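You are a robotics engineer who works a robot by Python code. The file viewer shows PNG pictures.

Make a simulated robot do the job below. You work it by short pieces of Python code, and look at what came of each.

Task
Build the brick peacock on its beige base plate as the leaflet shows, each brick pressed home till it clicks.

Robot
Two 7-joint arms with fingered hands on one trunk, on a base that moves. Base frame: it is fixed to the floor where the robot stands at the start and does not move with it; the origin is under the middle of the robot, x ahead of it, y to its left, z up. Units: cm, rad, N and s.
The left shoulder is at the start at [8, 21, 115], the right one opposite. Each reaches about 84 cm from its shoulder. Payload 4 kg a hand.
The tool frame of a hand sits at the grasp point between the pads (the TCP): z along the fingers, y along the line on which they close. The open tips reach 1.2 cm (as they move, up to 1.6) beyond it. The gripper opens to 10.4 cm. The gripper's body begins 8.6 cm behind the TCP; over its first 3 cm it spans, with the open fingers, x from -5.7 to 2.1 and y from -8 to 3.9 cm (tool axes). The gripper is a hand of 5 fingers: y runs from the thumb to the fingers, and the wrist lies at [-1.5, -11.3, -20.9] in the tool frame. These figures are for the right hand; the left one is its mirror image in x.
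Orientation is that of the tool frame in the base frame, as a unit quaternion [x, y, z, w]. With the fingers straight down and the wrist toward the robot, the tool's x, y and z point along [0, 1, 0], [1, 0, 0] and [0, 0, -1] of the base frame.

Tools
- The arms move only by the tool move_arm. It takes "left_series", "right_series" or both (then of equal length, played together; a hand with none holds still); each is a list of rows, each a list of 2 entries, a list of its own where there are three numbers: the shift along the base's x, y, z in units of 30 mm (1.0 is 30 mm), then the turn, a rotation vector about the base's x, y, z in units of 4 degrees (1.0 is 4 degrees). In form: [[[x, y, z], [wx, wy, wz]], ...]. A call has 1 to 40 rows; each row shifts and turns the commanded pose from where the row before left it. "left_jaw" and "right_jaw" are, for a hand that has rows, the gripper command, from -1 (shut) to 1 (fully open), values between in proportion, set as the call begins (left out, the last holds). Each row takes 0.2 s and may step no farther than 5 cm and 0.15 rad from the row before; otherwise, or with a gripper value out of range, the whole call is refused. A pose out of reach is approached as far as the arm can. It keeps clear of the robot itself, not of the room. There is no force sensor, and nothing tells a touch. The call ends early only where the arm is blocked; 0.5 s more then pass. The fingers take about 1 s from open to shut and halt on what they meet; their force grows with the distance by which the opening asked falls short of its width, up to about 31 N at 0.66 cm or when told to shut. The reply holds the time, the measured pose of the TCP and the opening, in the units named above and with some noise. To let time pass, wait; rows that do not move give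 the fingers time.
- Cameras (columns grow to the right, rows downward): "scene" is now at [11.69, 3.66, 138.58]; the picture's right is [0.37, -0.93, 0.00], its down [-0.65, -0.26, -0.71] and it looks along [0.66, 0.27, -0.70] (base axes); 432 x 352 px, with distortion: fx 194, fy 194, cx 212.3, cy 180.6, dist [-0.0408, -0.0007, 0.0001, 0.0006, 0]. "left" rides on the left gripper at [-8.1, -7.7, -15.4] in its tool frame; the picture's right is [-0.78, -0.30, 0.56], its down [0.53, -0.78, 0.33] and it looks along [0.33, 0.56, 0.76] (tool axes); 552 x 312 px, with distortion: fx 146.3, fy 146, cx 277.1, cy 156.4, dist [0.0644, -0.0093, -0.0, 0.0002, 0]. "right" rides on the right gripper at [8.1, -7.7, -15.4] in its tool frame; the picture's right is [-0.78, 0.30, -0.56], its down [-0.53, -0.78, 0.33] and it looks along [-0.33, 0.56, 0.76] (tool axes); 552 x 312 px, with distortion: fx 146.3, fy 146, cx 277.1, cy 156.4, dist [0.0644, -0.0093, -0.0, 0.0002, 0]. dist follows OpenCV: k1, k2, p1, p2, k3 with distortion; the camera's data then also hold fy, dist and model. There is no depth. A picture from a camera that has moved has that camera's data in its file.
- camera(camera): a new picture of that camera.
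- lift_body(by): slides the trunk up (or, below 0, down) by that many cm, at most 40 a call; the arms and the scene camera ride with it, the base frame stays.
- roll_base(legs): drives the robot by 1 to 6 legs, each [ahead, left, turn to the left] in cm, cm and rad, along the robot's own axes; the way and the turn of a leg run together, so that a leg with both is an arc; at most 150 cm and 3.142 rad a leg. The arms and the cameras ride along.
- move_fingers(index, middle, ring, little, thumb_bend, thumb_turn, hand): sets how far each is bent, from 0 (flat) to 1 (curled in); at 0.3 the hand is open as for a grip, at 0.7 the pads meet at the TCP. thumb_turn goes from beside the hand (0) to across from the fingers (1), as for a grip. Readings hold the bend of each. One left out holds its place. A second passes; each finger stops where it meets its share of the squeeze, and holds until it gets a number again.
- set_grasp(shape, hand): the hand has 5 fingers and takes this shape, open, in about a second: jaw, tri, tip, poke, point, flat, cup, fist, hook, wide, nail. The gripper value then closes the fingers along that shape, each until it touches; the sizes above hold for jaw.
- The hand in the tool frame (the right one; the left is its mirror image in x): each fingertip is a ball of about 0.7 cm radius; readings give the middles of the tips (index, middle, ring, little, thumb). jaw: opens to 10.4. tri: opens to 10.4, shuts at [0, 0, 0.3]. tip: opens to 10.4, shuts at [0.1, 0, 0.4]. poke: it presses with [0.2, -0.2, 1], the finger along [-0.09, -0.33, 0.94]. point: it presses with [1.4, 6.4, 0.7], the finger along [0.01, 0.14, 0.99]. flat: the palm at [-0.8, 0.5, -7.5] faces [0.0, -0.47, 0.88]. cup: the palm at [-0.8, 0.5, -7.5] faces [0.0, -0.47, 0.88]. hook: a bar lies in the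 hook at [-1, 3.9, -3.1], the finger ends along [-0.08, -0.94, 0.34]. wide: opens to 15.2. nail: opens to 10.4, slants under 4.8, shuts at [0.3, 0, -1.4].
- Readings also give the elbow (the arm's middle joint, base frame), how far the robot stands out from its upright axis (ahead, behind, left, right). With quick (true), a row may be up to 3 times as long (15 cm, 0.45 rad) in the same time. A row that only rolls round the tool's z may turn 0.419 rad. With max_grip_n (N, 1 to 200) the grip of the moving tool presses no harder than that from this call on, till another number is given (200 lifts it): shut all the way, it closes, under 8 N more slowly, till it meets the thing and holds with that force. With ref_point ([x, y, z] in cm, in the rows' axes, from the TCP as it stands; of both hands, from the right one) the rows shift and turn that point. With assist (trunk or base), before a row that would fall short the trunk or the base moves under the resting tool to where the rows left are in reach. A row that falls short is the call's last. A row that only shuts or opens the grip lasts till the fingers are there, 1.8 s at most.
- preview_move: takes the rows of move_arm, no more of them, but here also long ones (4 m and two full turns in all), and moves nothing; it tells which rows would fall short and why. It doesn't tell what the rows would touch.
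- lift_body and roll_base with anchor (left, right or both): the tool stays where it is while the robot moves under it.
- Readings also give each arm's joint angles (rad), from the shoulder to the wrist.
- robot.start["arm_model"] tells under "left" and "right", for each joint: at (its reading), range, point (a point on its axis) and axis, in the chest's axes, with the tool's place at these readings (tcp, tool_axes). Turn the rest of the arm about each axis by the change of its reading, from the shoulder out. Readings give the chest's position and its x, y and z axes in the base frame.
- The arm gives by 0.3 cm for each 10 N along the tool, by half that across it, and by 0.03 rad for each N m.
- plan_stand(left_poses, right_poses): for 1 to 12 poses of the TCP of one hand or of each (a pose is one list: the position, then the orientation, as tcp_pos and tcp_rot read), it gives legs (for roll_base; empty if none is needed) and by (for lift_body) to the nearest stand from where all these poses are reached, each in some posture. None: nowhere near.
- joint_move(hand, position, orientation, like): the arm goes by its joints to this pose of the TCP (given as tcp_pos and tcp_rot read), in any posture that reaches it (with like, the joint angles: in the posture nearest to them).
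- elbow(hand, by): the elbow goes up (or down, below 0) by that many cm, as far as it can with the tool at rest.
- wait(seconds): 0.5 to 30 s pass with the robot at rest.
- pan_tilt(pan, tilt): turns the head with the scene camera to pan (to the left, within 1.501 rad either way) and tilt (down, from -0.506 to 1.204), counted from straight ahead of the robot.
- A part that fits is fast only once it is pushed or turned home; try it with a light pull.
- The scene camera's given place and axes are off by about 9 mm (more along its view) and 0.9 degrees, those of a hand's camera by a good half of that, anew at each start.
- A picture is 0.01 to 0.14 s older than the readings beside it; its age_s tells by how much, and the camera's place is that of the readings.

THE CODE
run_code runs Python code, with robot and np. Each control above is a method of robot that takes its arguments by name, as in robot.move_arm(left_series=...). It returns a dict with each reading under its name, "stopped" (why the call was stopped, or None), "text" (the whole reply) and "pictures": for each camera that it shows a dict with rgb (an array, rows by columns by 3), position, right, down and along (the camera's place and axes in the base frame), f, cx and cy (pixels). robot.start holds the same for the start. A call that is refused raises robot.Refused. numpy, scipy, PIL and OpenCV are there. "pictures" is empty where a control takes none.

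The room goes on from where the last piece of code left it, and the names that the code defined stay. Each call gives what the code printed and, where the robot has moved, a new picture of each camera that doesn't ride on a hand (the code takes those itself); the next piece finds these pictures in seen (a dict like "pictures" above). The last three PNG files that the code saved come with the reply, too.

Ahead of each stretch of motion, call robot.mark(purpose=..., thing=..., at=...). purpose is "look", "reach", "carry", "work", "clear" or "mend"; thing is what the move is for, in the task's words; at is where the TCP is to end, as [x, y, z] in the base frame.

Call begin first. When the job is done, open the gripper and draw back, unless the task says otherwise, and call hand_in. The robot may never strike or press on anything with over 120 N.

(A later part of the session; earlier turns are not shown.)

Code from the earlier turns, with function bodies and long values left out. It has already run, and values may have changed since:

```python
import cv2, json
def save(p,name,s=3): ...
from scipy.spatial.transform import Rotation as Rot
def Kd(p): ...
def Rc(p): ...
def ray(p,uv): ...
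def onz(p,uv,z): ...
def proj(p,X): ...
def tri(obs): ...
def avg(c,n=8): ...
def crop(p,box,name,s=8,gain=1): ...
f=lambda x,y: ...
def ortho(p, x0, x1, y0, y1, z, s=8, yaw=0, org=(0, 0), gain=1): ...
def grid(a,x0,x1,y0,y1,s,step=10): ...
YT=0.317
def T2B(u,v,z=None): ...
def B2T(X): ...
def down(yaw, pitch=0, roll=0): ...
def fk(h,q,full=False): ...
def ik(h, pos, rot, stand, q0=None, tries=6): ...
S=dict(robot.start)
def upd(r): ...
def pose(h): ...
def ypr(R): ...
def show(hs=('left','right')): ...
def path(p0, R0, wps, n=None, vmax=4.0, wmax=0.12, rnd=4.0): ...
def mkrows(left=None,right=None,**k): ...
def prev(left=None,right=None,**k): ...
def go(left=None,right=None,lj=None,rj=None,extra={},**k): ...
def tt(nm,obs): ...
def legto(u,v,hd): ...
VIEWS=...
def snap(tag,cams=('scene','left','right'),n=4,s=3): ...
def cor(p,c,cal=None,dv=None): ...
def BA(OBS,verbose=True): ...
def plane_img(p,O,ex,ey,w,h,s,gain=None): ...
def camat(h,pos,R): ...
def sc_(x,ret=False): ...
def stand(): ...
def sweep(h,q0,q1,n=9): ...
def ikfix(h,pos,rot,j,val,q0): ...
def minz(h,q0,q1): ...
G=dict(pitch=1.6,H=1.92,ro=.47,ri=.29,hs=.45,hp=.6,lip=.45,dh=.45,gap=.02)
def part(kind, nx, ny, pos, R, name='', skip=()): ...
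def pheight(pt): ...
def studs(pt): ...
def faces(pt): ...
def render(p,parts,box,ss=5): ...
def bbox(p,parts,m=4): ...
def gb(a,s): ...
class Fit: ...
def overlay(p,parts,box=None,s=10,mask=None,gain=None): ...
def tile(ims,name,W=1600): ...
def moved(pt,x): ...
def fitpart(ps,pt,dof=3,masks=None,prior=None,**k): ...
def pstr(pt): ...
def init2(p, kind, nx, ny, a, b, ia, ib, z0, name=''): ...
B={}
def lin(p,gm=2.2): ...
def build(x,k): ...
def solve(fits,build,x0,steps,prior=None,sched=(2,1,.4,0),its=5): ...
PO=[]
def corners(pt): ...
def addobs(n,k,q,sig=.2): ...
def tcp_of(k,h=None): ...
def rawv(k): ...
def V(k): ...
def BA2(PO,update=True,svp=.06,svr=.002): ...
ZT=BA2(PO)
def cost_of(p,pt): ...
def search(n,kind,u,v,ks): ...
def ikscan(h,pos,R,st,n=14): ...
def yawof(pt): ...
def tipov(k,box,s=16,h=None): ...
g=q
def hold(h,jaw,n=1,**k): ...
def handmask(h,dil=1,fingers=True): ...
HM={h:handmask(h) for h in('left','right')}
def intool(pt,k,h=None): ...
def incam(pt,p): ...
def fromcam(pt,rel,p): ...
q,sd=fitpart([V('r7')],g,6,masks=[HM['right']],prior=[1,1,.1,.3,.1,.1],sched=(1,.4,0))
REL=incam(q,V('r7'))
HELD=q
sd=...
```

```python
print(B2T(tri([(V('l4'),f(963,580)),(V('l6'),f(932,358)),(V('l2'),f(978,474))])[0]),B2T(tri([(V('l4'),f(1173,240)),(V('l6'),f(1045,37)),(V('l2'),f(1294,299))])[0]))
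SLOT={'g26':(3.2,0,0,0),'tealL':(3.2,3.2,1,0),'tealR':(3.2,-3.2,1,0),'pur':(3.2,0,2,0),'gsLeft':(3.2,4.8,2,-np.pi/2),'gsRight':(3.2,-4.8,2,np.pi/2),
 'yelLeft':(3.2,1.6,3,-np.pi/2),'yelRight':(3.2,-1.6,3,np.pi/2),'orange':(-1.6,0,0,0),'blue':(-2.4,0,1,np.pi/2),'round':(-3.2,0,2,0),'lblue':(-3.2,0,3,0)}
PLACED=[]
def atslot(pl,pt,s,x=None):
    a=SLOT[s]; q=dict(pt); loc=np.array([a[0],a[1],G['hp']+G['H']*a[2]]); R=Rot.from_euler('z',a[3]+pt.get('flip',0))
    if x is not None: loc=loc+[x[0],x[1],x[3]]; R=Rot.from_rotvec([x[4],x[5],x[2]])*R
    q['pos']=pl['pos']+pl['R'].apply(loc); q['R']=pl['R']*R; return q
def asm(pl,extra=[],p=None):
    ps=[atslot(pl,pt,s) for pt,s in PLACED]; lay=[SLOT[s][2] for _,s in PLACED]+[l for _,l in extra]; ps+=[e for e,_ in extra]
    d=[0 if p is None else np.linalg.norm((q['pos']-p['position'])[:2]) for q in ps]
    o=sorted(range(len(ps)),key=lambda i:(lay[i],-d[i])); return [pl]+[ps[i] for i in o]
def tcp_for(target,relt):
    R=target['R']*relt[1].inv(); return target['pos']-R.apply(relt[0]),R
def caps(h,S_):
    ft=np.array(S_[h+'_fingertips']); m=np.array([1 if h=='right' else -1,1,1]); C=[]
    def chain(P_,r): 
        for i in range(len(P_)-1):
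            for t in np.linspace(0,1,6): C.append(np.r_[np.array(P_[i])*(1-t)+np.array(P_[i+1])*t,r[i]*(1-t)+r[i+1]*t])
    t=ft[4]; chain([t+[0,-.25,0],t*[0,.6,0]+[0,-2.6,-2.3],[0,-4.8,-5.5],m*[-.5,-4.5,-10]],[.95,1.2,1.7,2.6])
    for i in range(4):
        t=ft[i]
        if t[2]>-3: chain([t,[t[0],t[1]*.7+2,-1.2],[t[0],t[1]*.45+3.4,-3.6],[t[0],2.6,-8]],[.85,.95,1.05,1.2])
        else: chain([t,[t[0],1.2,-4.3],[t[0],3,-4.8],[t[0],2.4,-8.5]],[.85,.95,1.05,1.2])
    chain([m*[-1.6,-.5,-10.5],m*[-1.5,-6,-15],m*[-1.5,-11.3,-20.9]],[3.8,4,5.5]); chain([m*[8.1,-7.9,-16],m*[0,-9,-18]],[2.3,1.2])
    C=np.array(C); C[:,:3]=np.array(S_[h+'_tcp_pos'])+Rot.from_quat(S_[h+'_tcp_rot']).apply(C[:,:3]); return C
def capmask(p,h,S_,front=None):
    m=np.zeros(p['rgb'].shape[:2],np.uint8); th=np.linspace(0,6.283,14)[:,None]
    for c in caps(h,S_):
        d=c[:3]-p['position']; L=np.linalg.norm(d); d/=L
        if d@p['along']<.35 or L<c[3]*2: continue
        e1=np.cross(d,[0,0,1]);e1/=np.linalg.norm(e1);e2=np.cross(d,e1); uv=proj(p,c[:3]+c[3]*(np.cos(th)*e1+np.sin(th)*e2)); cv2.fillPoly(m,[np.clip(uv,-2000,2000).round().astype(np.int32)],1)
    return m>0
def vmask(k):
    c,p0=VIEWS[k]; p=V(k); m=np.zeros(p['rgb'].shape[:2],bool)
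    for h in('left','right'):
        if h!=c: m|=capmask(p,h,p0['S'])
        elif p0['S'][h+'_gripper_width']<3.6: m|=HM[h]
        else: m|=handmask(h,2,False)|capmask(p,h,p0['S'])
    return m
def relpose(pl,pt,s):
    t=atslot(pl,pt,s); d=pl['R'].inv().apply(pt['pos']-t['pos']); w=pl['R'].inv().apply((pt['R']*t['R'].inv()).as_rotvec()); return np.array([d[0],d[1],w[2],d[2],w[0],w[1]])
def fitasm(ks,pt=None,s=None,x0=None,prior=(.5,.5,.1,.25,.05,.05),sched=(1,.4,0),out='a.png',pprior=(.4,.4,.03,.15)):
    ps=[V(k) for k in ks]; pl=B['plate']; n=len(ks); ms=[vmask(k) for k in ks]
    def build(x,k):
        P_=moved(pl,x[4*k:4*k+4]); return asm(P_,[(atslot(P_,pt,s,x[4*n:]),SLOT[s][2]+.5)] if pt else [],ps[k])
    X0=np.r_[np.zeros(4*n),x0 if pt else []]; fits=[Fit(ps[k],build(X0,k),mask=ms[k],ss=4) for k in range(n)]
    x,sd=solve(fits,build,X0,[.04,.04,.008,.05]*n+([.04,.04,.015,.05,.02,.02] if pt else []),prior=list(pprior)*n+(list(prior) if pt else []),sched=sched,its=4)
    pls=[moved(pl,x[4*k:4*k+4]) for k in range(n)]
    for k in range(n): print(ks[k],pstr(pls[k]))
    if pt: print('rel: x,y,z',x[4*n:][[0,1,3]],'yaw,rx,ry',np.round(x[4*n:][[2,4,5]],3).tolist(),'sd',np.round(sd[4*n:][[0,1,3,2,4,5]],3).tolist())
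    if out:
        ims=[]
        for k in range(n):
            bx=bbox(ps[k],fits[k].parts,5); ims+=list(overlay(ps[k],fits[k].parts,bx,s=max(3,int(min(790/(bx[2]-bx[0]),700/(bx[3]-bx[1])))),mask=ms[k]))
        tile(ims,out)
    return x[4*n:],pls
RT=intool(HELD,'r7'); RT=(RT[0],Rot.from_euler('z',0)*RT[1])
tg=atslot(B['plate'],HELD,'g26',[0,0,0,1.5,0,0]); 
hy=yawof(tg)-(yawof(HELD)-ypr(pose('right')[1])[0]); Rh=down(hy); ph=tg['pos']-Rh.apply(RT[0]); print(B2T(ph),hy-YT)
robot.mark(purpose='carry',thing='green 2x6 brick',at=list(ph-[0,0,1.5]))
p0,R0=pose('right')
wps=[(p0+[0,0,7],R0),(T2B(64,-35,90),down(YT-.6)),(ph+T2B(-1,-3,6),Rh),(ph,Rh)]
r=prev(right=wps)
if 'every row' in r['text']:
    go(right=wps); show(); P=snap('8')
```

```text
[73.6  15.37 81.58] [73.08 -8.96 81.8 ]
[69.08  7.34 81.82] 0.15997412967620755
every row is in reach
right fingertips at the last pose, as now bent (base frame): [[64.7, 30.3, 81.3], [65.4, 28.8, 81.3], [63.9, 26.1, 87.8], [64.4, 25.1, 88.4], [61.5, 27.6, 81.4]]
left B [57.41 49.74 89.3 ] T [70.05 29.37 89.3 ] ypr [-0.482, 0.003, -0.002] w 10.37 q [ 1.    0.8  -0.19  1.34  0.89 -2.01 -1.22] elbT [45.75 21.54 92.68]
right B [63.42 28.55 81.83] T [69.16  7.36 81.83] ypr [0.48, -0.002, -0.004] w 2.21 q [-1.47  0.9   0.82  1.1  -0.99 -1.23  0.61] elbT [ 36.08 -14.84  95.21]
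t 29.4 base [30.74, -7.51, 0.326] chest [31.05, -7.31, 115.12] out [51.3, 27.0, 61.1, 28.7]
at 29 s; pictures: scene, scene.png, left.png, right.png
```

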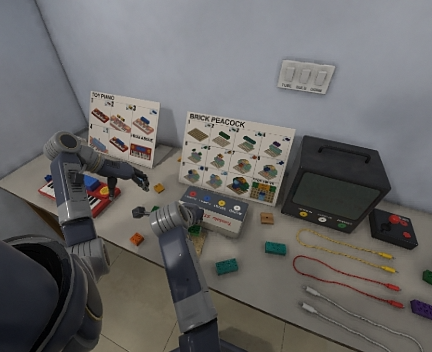

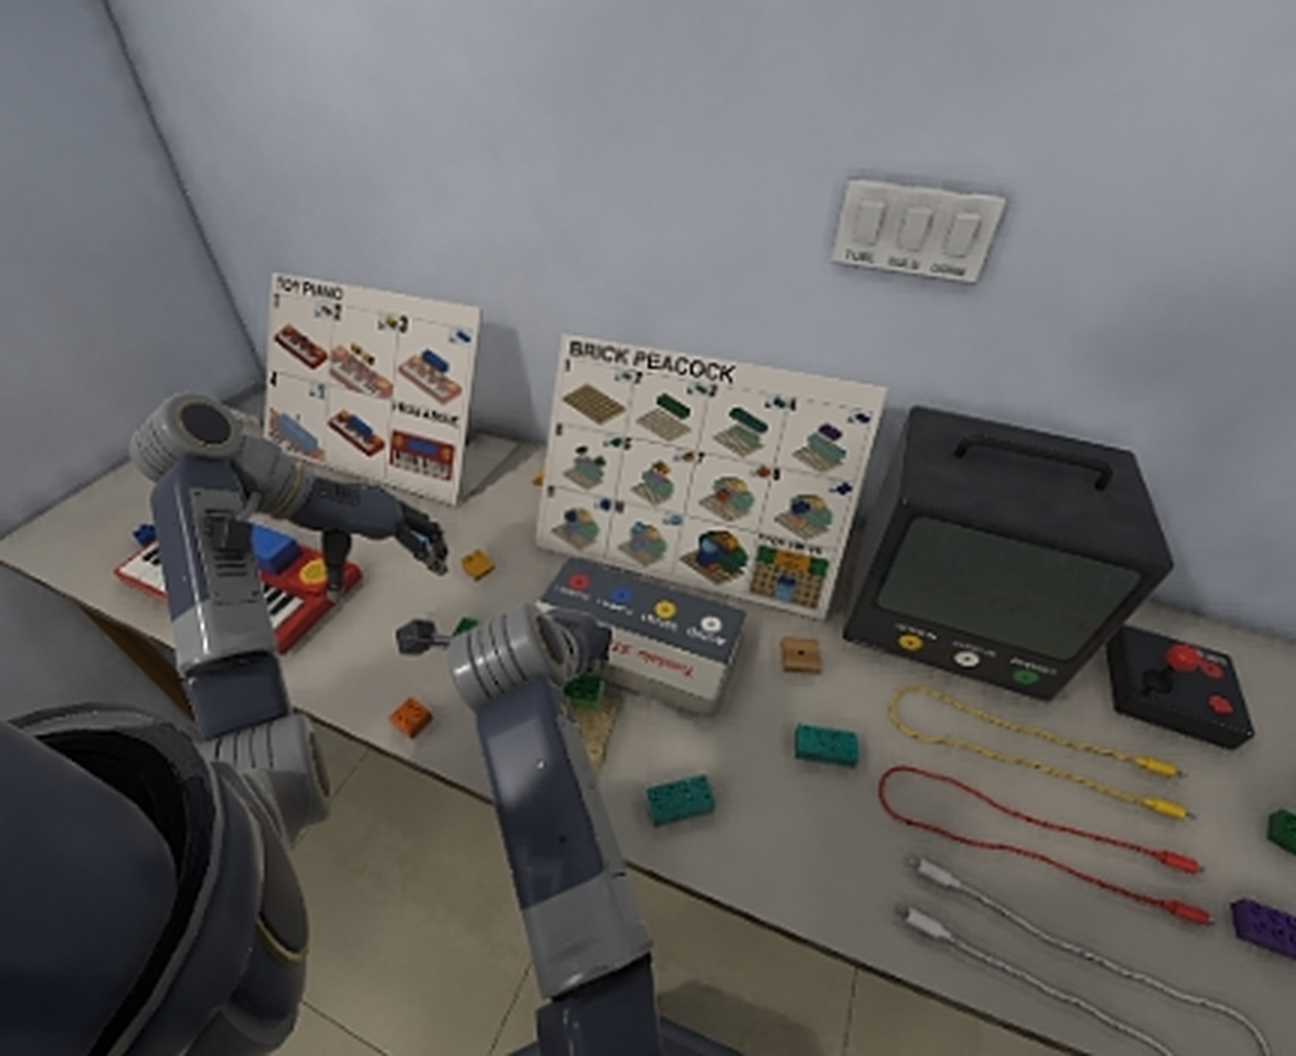

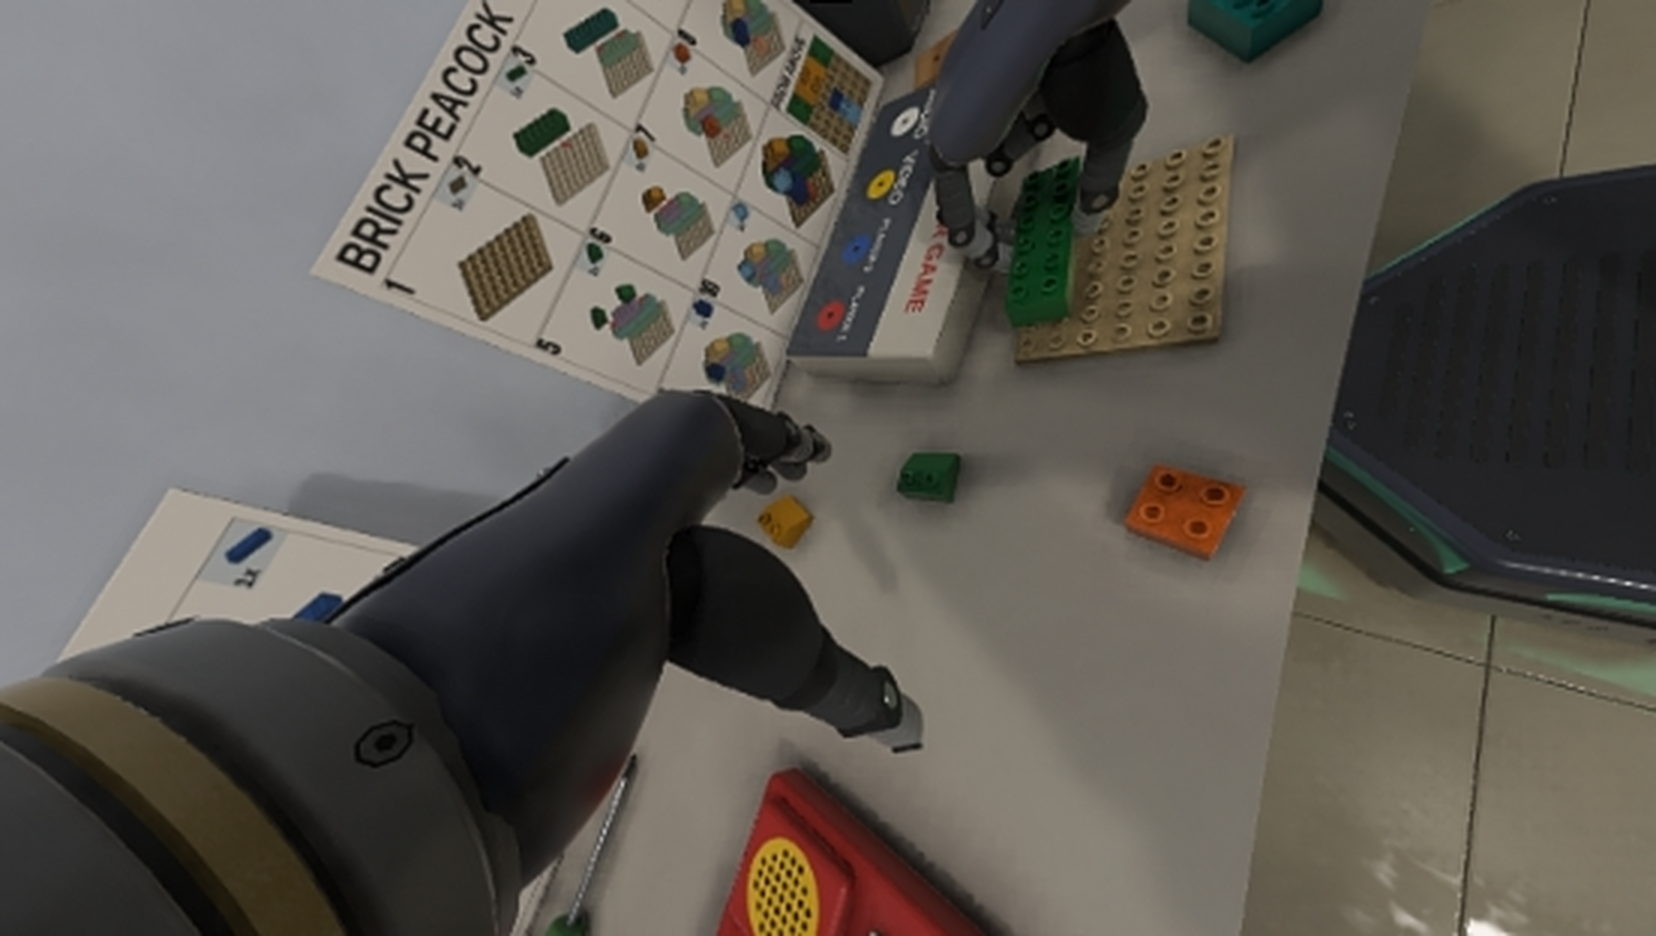

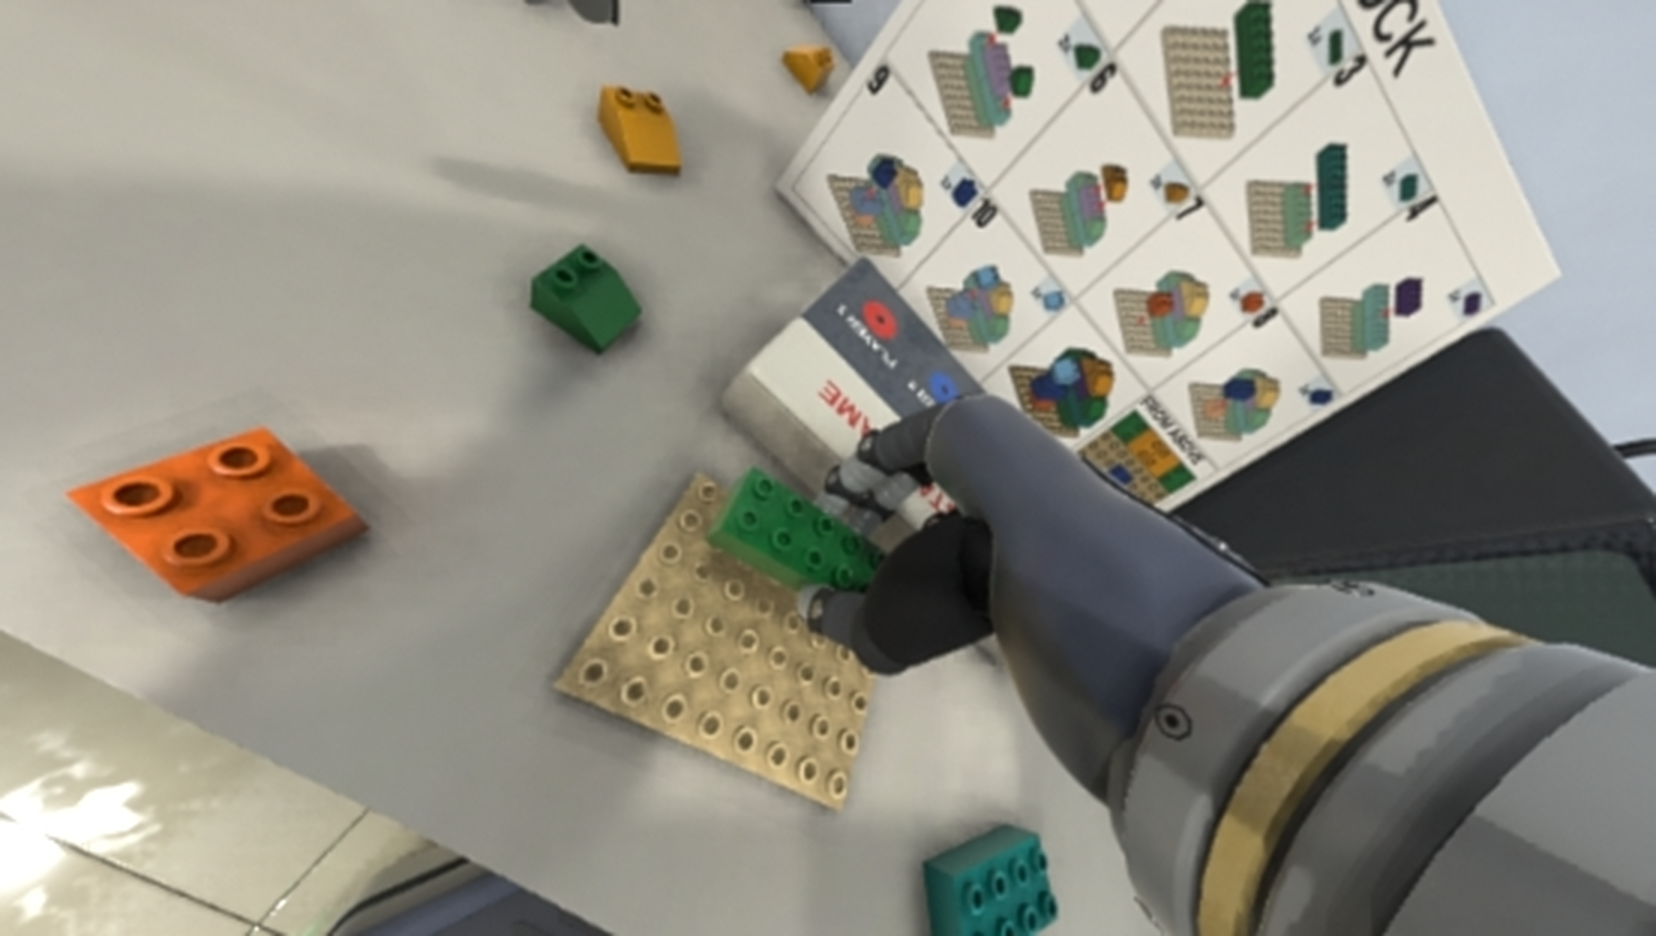

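```python
x0=relpose(B['plate'],fromcam(HELD,REL,V('r8')),'g26'); print(x0)
xr,pls=fitasm(['r8','l8'],HELD,'g26',x0)
for n,k in[('orange','r8'),('gsL','r8'),('yel1','r8'),('teal1','r8'),('orange','l8'),('gsL','l8')]:
    q_,sd=fitpart([V(k)],B[n],4,prior=[1,1,.1,.3],sched=(1,.4,0)); print(k,pstr(q_)); addobs(n,k,q_,.25)
addobs('plate','r8',pls[0],.15); addobs('plate','l8',pls[1],.15)
crop(V('l8'),(290,30,390,140),'b.png',10,1.8); crop(V('r8'),(230,90,330,200),'c.png',10,1.2)
```

```text
[0.08 0.04 0.   1.46 0.01 0.02]
r8 plate T [65.74  6.75 77.71] yawT 0.127 tilt 0.000 0.000
l8 plate T [65.62  7.05 77.9 ] yawT 0.126 tilt 0.000 0.000
rel: x,y,z [0.16 0.12 1.36] yaw,rx,ry [0.034, -0.01, 0.006] sd [0.023, 0.027, 0.042, 0.006, 0.008, 0.008]
r8 orange T [60.07 21.68 77.93] yawT 1.380 tilt 0.000 0.000
r8 gsL T [72.74 22.16 77.71] yawT 1.694 tilt 0.000 0.000
r8 yel1 T [83.56 28.04 77.61] yawT 1.186 tilt 0.000 0.000
r8 teal1 T [62.65 -9.11 77.73] yawT 0.625 tilt 0.000 0.000
l8 orange T [60.04 22.19 77.95] yawT 1.384 tilt 0.000 0.000
l8 gsL T [72.62 22.52 78.01] yawT 1.692 tilt 0.000 0.000
at 29 s; pictures: a.png, b.png, c.png
```

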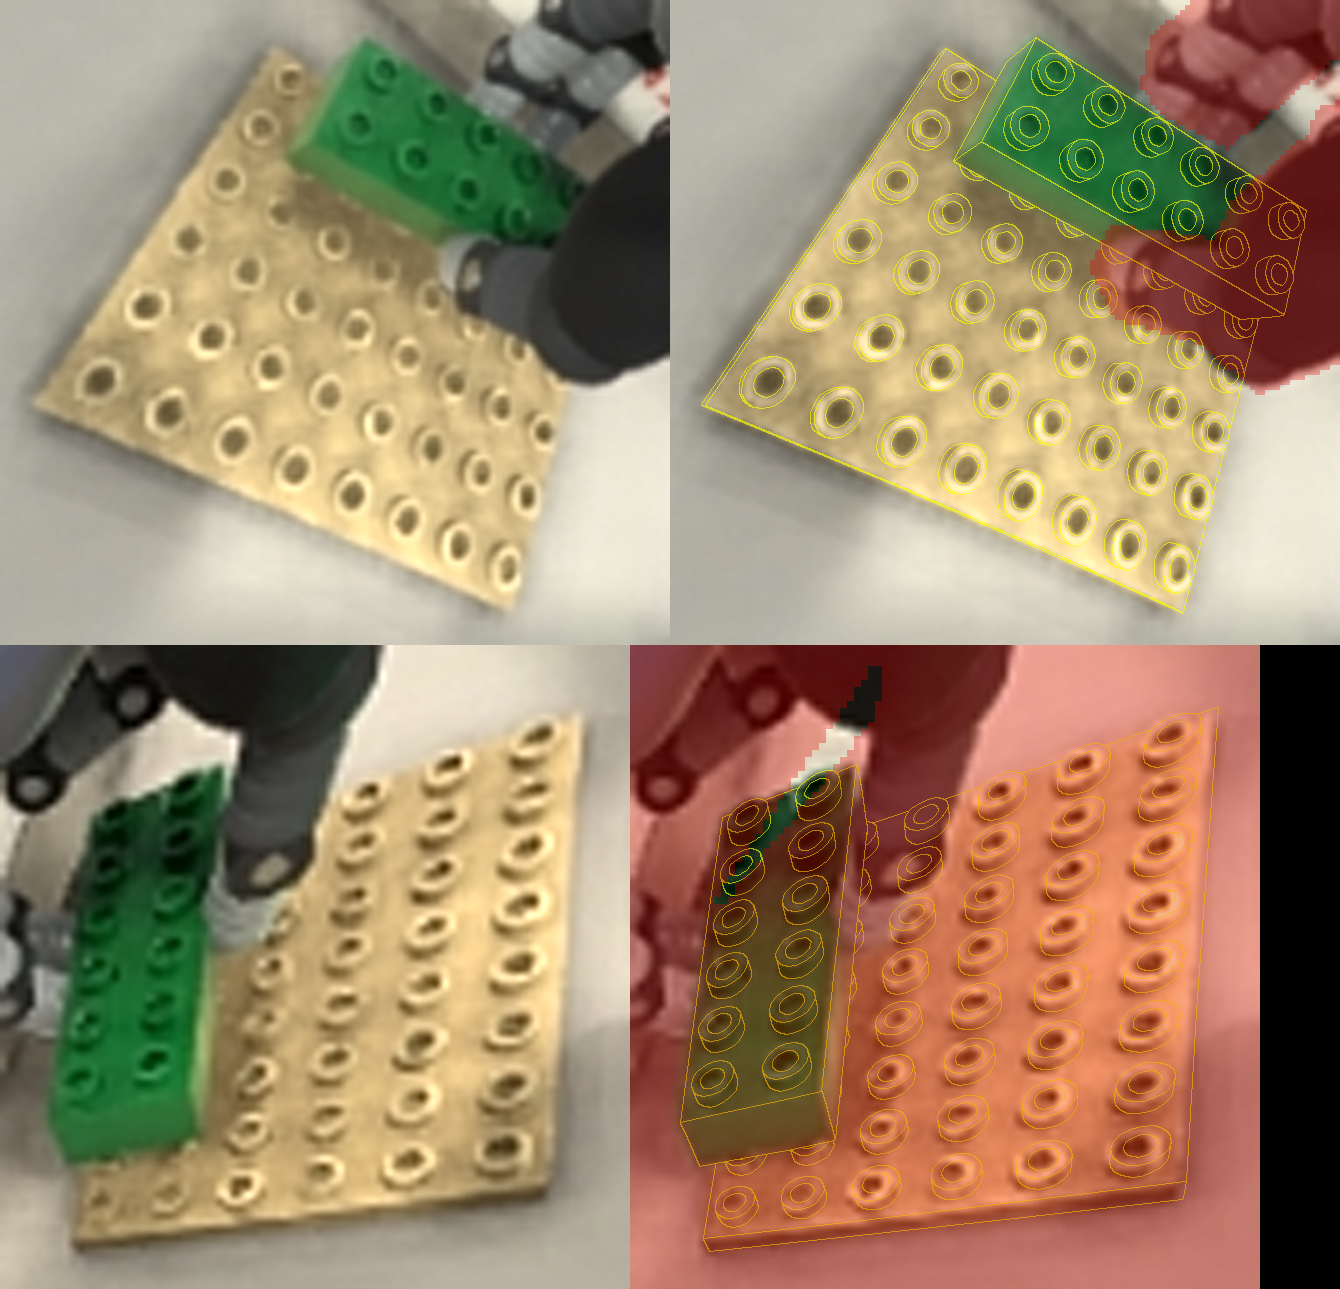

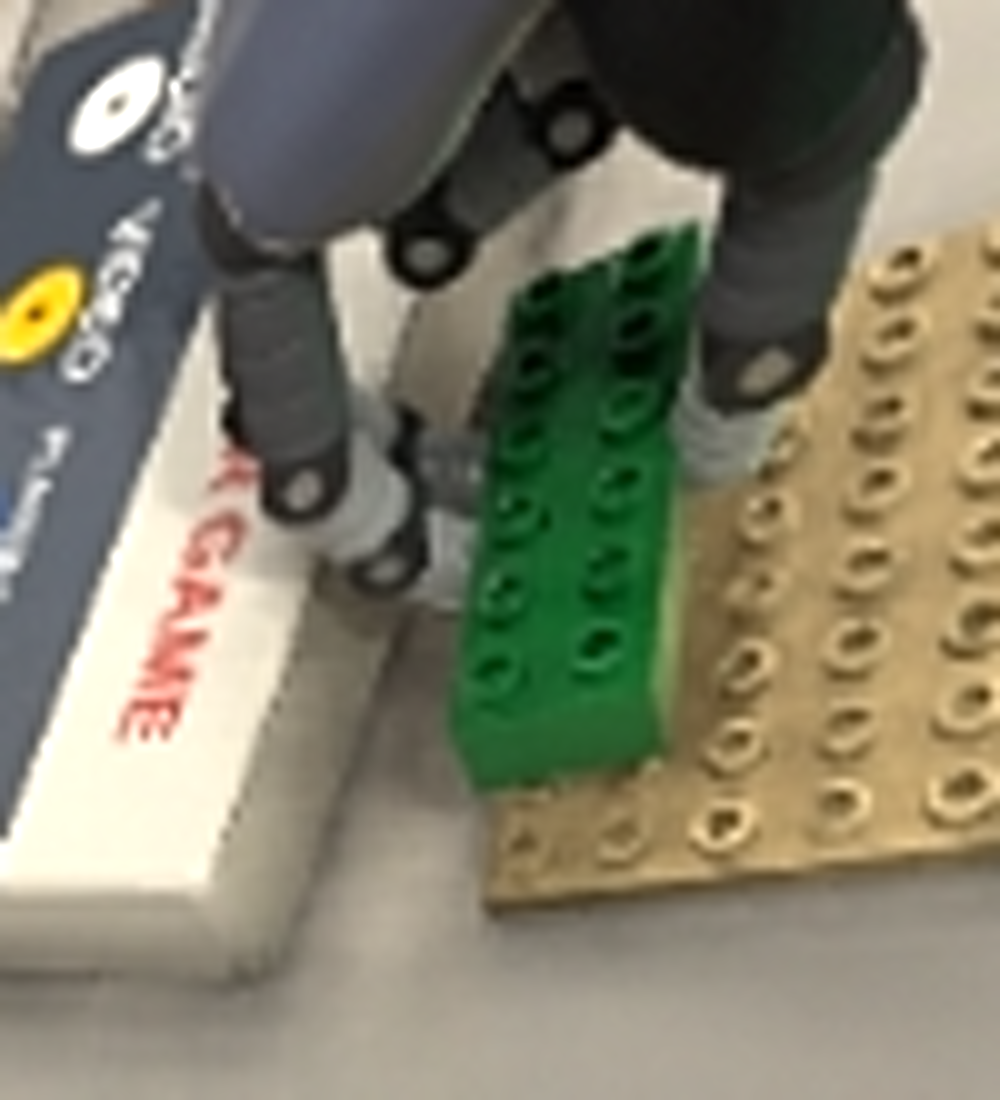

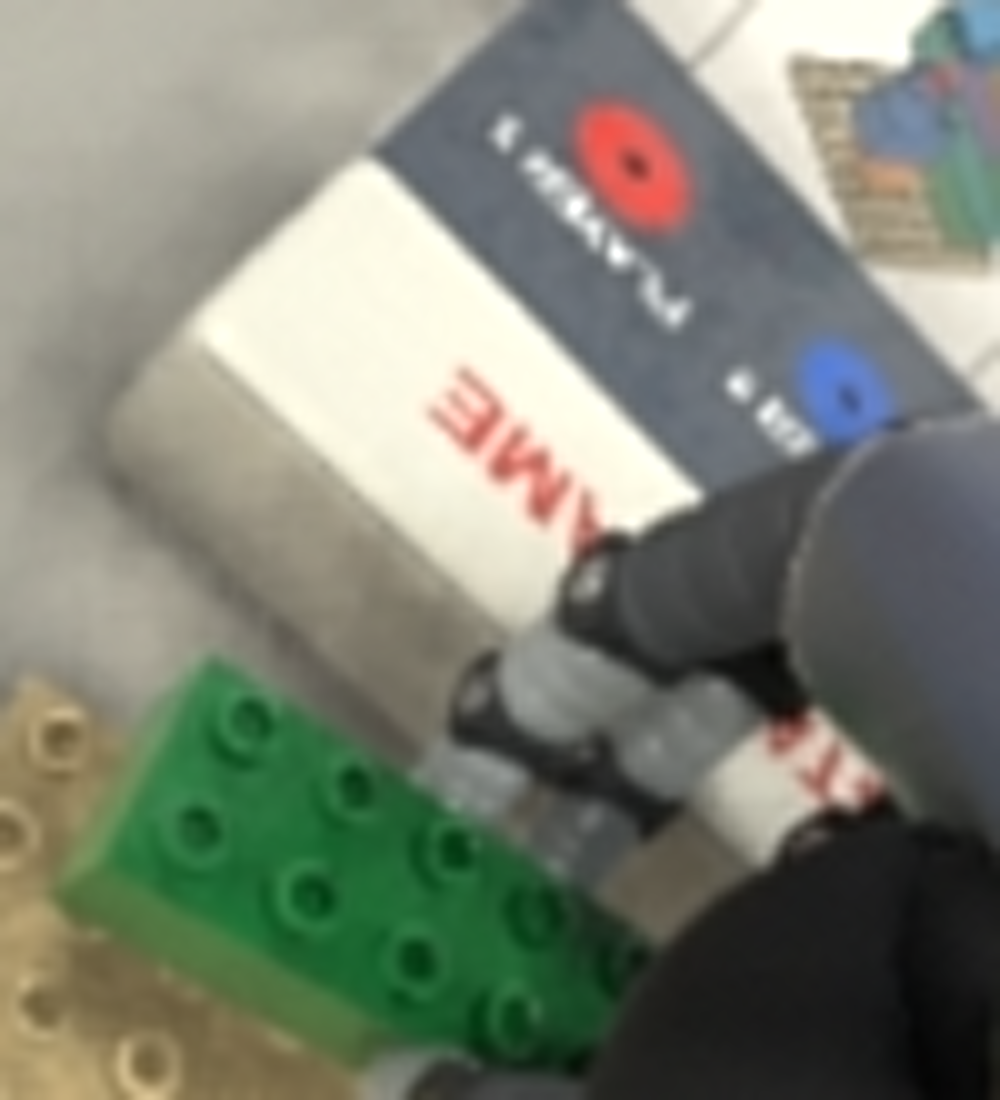

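```python
def capmask(p,h,S_,front=None):
    m=np.zeros(p['rgb'].shape[:2],np.uint8); th=np.linspace(0,6.283,14)[:,None]
    for c in caps(h,S_):
        d=c[:3]-p['position']; L=np.linalg.norm(d); d/=L
        if d@p['along']<.3 or L<c[3]*1.5: continue
        e1=np.cross(d,[0,0,1]);e1/=np.linalg.norm(e1);e2=np.cross(d,e1); W=c[:3]+c[3]*(np.cos(th)*e1+np.sin(th)*e2); D=W-p['position']; ok=(D@p['along'])/np.linalg.norm(D,axis=1)>.4
        if ok.sum()>2: cv2.fillPoly(m,[np.clip(proj(p,W[ok]),-2000,2000).round().astype(np.int32)],1)
    return m>0
PO=[o for o in PO if not(o[0]=='plate' and o[1]=='l8')]
xr,pls=fitasm(['r8','l8'],HELD,'g26',xr); addobs('plate','l8',pls[1],.15)
ZT=BA2(PO)
gg=lambda box,s,x,y:(box[0]+(x+.5)/s-.5,box[1]+(y+.5)/s-.5)
tp,tR=tcp_of('r8')
for nm,a,b in[('DIP',(388,562),(478,697)),('PIP',(303,487),(587,580)),('corner',(205,888),(197,335)),('thumbIP',None,None)][:3]:
    X,e=tri([(V('l8'),gg((290,30),10,*a)),(V('r8'),gg((230,90),10,*b))]); print(nm,B2T(X),tR.inv().apply(X-tp),e)
zc=B2T(X)[2]
print(B2T(onz(V('l8'),[gg((290,30),10,310,570),gg((290,30),10,262,715)],zc)),B2T(onz(V('r8'),[gg((230,90),10,500,622),gg((230,90),10,745,860)],zc)))
```

```text
r8 plate T [65.74  6.75 77.71] yawT 0.127 tilt 0.000 0.000
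l8 plate T [65.69  7.16 77.89] yawT 0.126 tilt 0.000 0.000
rel: x,y,z [0.09 0.17 1.51] yaw,rx,ry [0.033, -0.008, 0.0] sd [0.015, 0.016, 0.019, 0.003, 0.004, 0.007]
cost 86.0247938848974 ZT 77.89049475352908 0.18790689131946473 view rms 0.05070533295503793 0.0008149668880622038
scene [-0.05  0.71  0.14] [0.56 0.98 0.28] sd [0.21 0.28 0.17] [0.18 0.15 0.11]
left [-0.22 -0.32  0.58] [-0.25  0.    0.13] sd [0.14 0.13 0.16] [0.12 0.11 0.1 ]
right [ 0.14  0.08 -0.5 ] [ 0.22 -0.38  0.  ] sd [0.14 0.12 0.16] [0.09 0.1  0.09]
blue T [ 86.68 -76.5   77.89] yawT -0.056 tilt 0.000 0.000
g26 T [ 67.22 -75.89  77.89] yawT -1.631 tilt 0.000 0.000
gsL T [72.62 22.36 77.89] yawT 1.695 tilt 0.000 0.000
gsR T [ 80.98 -69.07  77.89] yawT 1.247 tilt 0.000 0.000
orange T [59.97 22.   77.89] yawT 1.379 tilt 0.000 0.000
plate T [65.61  7.   77.89] yawT 0.125 tilt 0.000 0.000
pur T [ 70.01 -64.46  77.89] yawT -0.063 tilt 0.000 0.000
teal1 T [62.52 -8.88 77.89] yawT 0.620 tilt 0.000 0.000
teal2 T [ 73.93 -21.86  77.89] yawT 0.187 tilt 0.000 0.000
yel1 T [83.27 28.13 77.89] yawT 1.187 tilt 0.000 0.000
DIP [71.71  9.13 82.26] [ 1.33  2.81 -0.45] [array([0., 0.]), array([ 0., -0.])]
PIP [72.39  9.49 84.73] [ 1.57  3.53 -2.91] [array([0.1, 0.1]), array([ 0.2, -0.1])]
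corner [73.96 15.16 81.13] [6.93 6.01 0.66] [array([-0.1, -0.1]), array([-0.2,  0.1])]
[[73.98  7.98 81.13]
 [73.96 11.31 81.13]] [[73.93  9.09 81.13]
 [73.75  3.5  81.13]]
at 29 s; pictures: a.png
```

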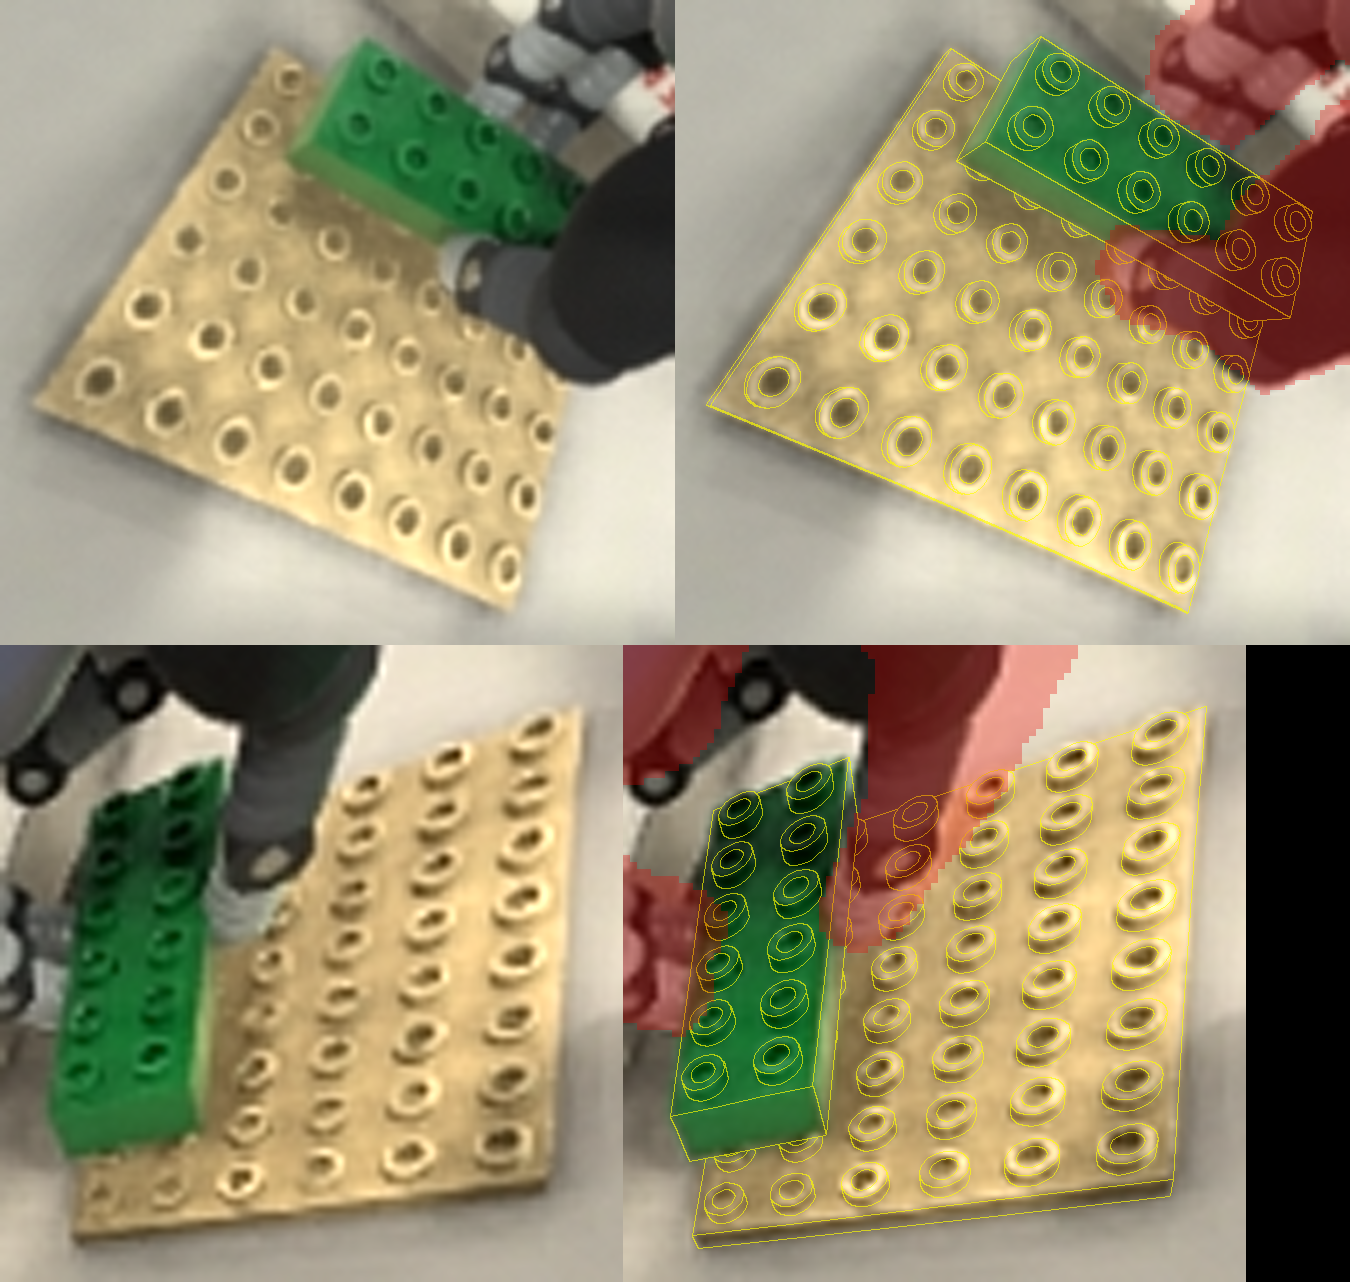

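```python
def rel(h,dp,rv=(0,0,0),n=2,jaw=None,**k):
    a={h+'_series':[[(np.array(dp)/n/3).tolist(),(np.array(rv)/n/np.radians(4)).tolist()]]*n}
    if jaw is not None: a[h+'_jaw']=jaw
    return upd(robot.move_arm(**a,**k))
def delta(h,pt,s,xr,z,tilt=.015):
    pl=B['plate']; cur=atslot(pl,pt,s,xr); w=-np.array([xr[4] if abs(xr[4])>tilt else 0,xr[5] if abs(xr[5])>tilt else 0,xr[2]]); rv=pl['R'].apply(w)
    d=pl['R'].apply([-xr[0],-xr[1],z-xr[3]]); arm=pose(h)[0]-cur['pos']; return d+Rot.from_rotvec(rv).apply(arm)-arm,rv
def nudge(h,pt,s,xr,z,n=2,tilt=.015):
    d,rv=delta(h,pt,s,xr,z,tilt); rel(h,d,rv,n); return np.array([0,0,0,z,0,0.])
TAG=[9]
def look(cams=('right','left'),n=3):
    t=str(TAG[0]); TAG[0]+=1
    for c in cams:
        p=avg(c,n); p.pop('all'); p['cam']=c; p['S']={k:v for k,v in S.items() if k not in('text','arm_model')}; VIEWS[c[0]+t]=(c,p)
    return [c[0]+t for c in cams]
x0=nudge('right',HELD,'g26',xr,.65,n=3); show(('right',))
ks=look(); xr,pls=fitasm(ks,HELD,'g26',x0)
```

```text
right B [63.21 28.45 81.23] T [68.93  7.33 81.23] ypr [0.452, 0.012, 0.003] w 2.21 q [-1.48  0.89  0.82  1.09 -1.01 -1.22  0.67] elbT [ 35.62 -15.26  95.16]
t 30.4 base [30.73, -7.51, 0.326] chest [31.12, -7.33, 114.97] out [51.3, 27.0, 61.1, 28.7]
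r9 plate T [65.69  6.78 77.71] yawT 0.126 tilt 0.000 0.000
l9 plate T [65.71  7.11 77.91] yawT 0.126 tilt 0.000 0.000
rel: x,y,z [-0.11  0.22  0.96] yaw,rx,ry [0.002, 0.0, 0.004] sd [0.016, 0.019, 0.022, 0.003, 0.005, 0.007]
at 30 s; pictures: scene, a.png
```

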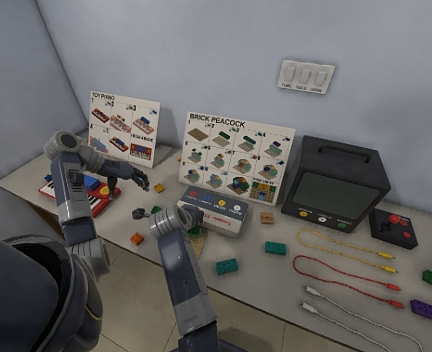

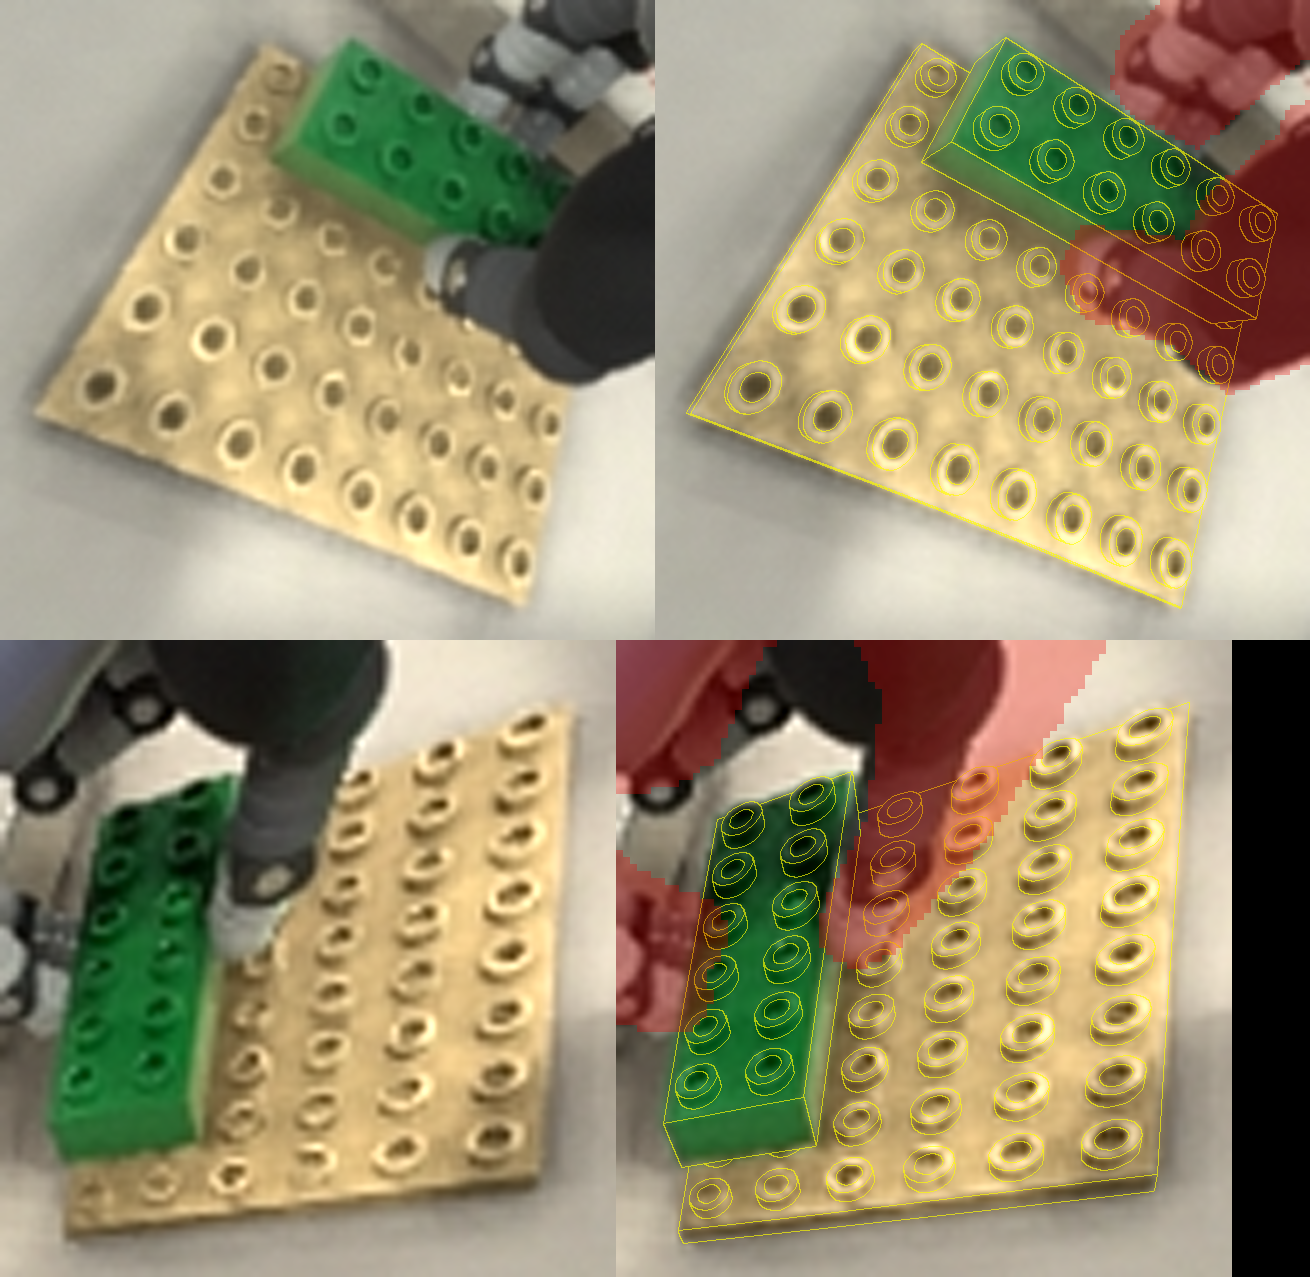

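```python
x0=nudge('right',HELD,'g26',xr,.6,n=2); show(('right',))
ks=look(); xr,pls=fitasm(ks,HELD,'g26',x0)
crop(V(ks[1]),(290,30,390,140),'b.png',8,1.8)
```

```text
right B [63.12 28.4  81.05] T [68.83  7.31 81.05] ypr [0.458, 0.018, 0.004] w 2.2 q [-1.48  0.88  0.82  1.1  -1.   -1.21  0.67] elbT [ 35.9  -15.43  94.95]
t 31.1 base [30.73, -7.51, 0.326] chest [31.01, -7.37, 115.07] out [51.2, 27.0, 61.1, 28.7]
r10 plate T [65.65  6.75 77.73] yawT 0.128 tilt 0.000 0.000
l10 plate T [65.6   7.11 77.86] yawT 0.126 tilt 0.000 0.000
rel: x,y,z [-0.12  0.16  0.8 ] yaw,rx,ry [-0.012, 0.003, -0.009] sd [0.019, 0.019, 0.022, 0.003, 0.005, 0.008]
at 31 s; pictures: scene, a.png, b.png
```

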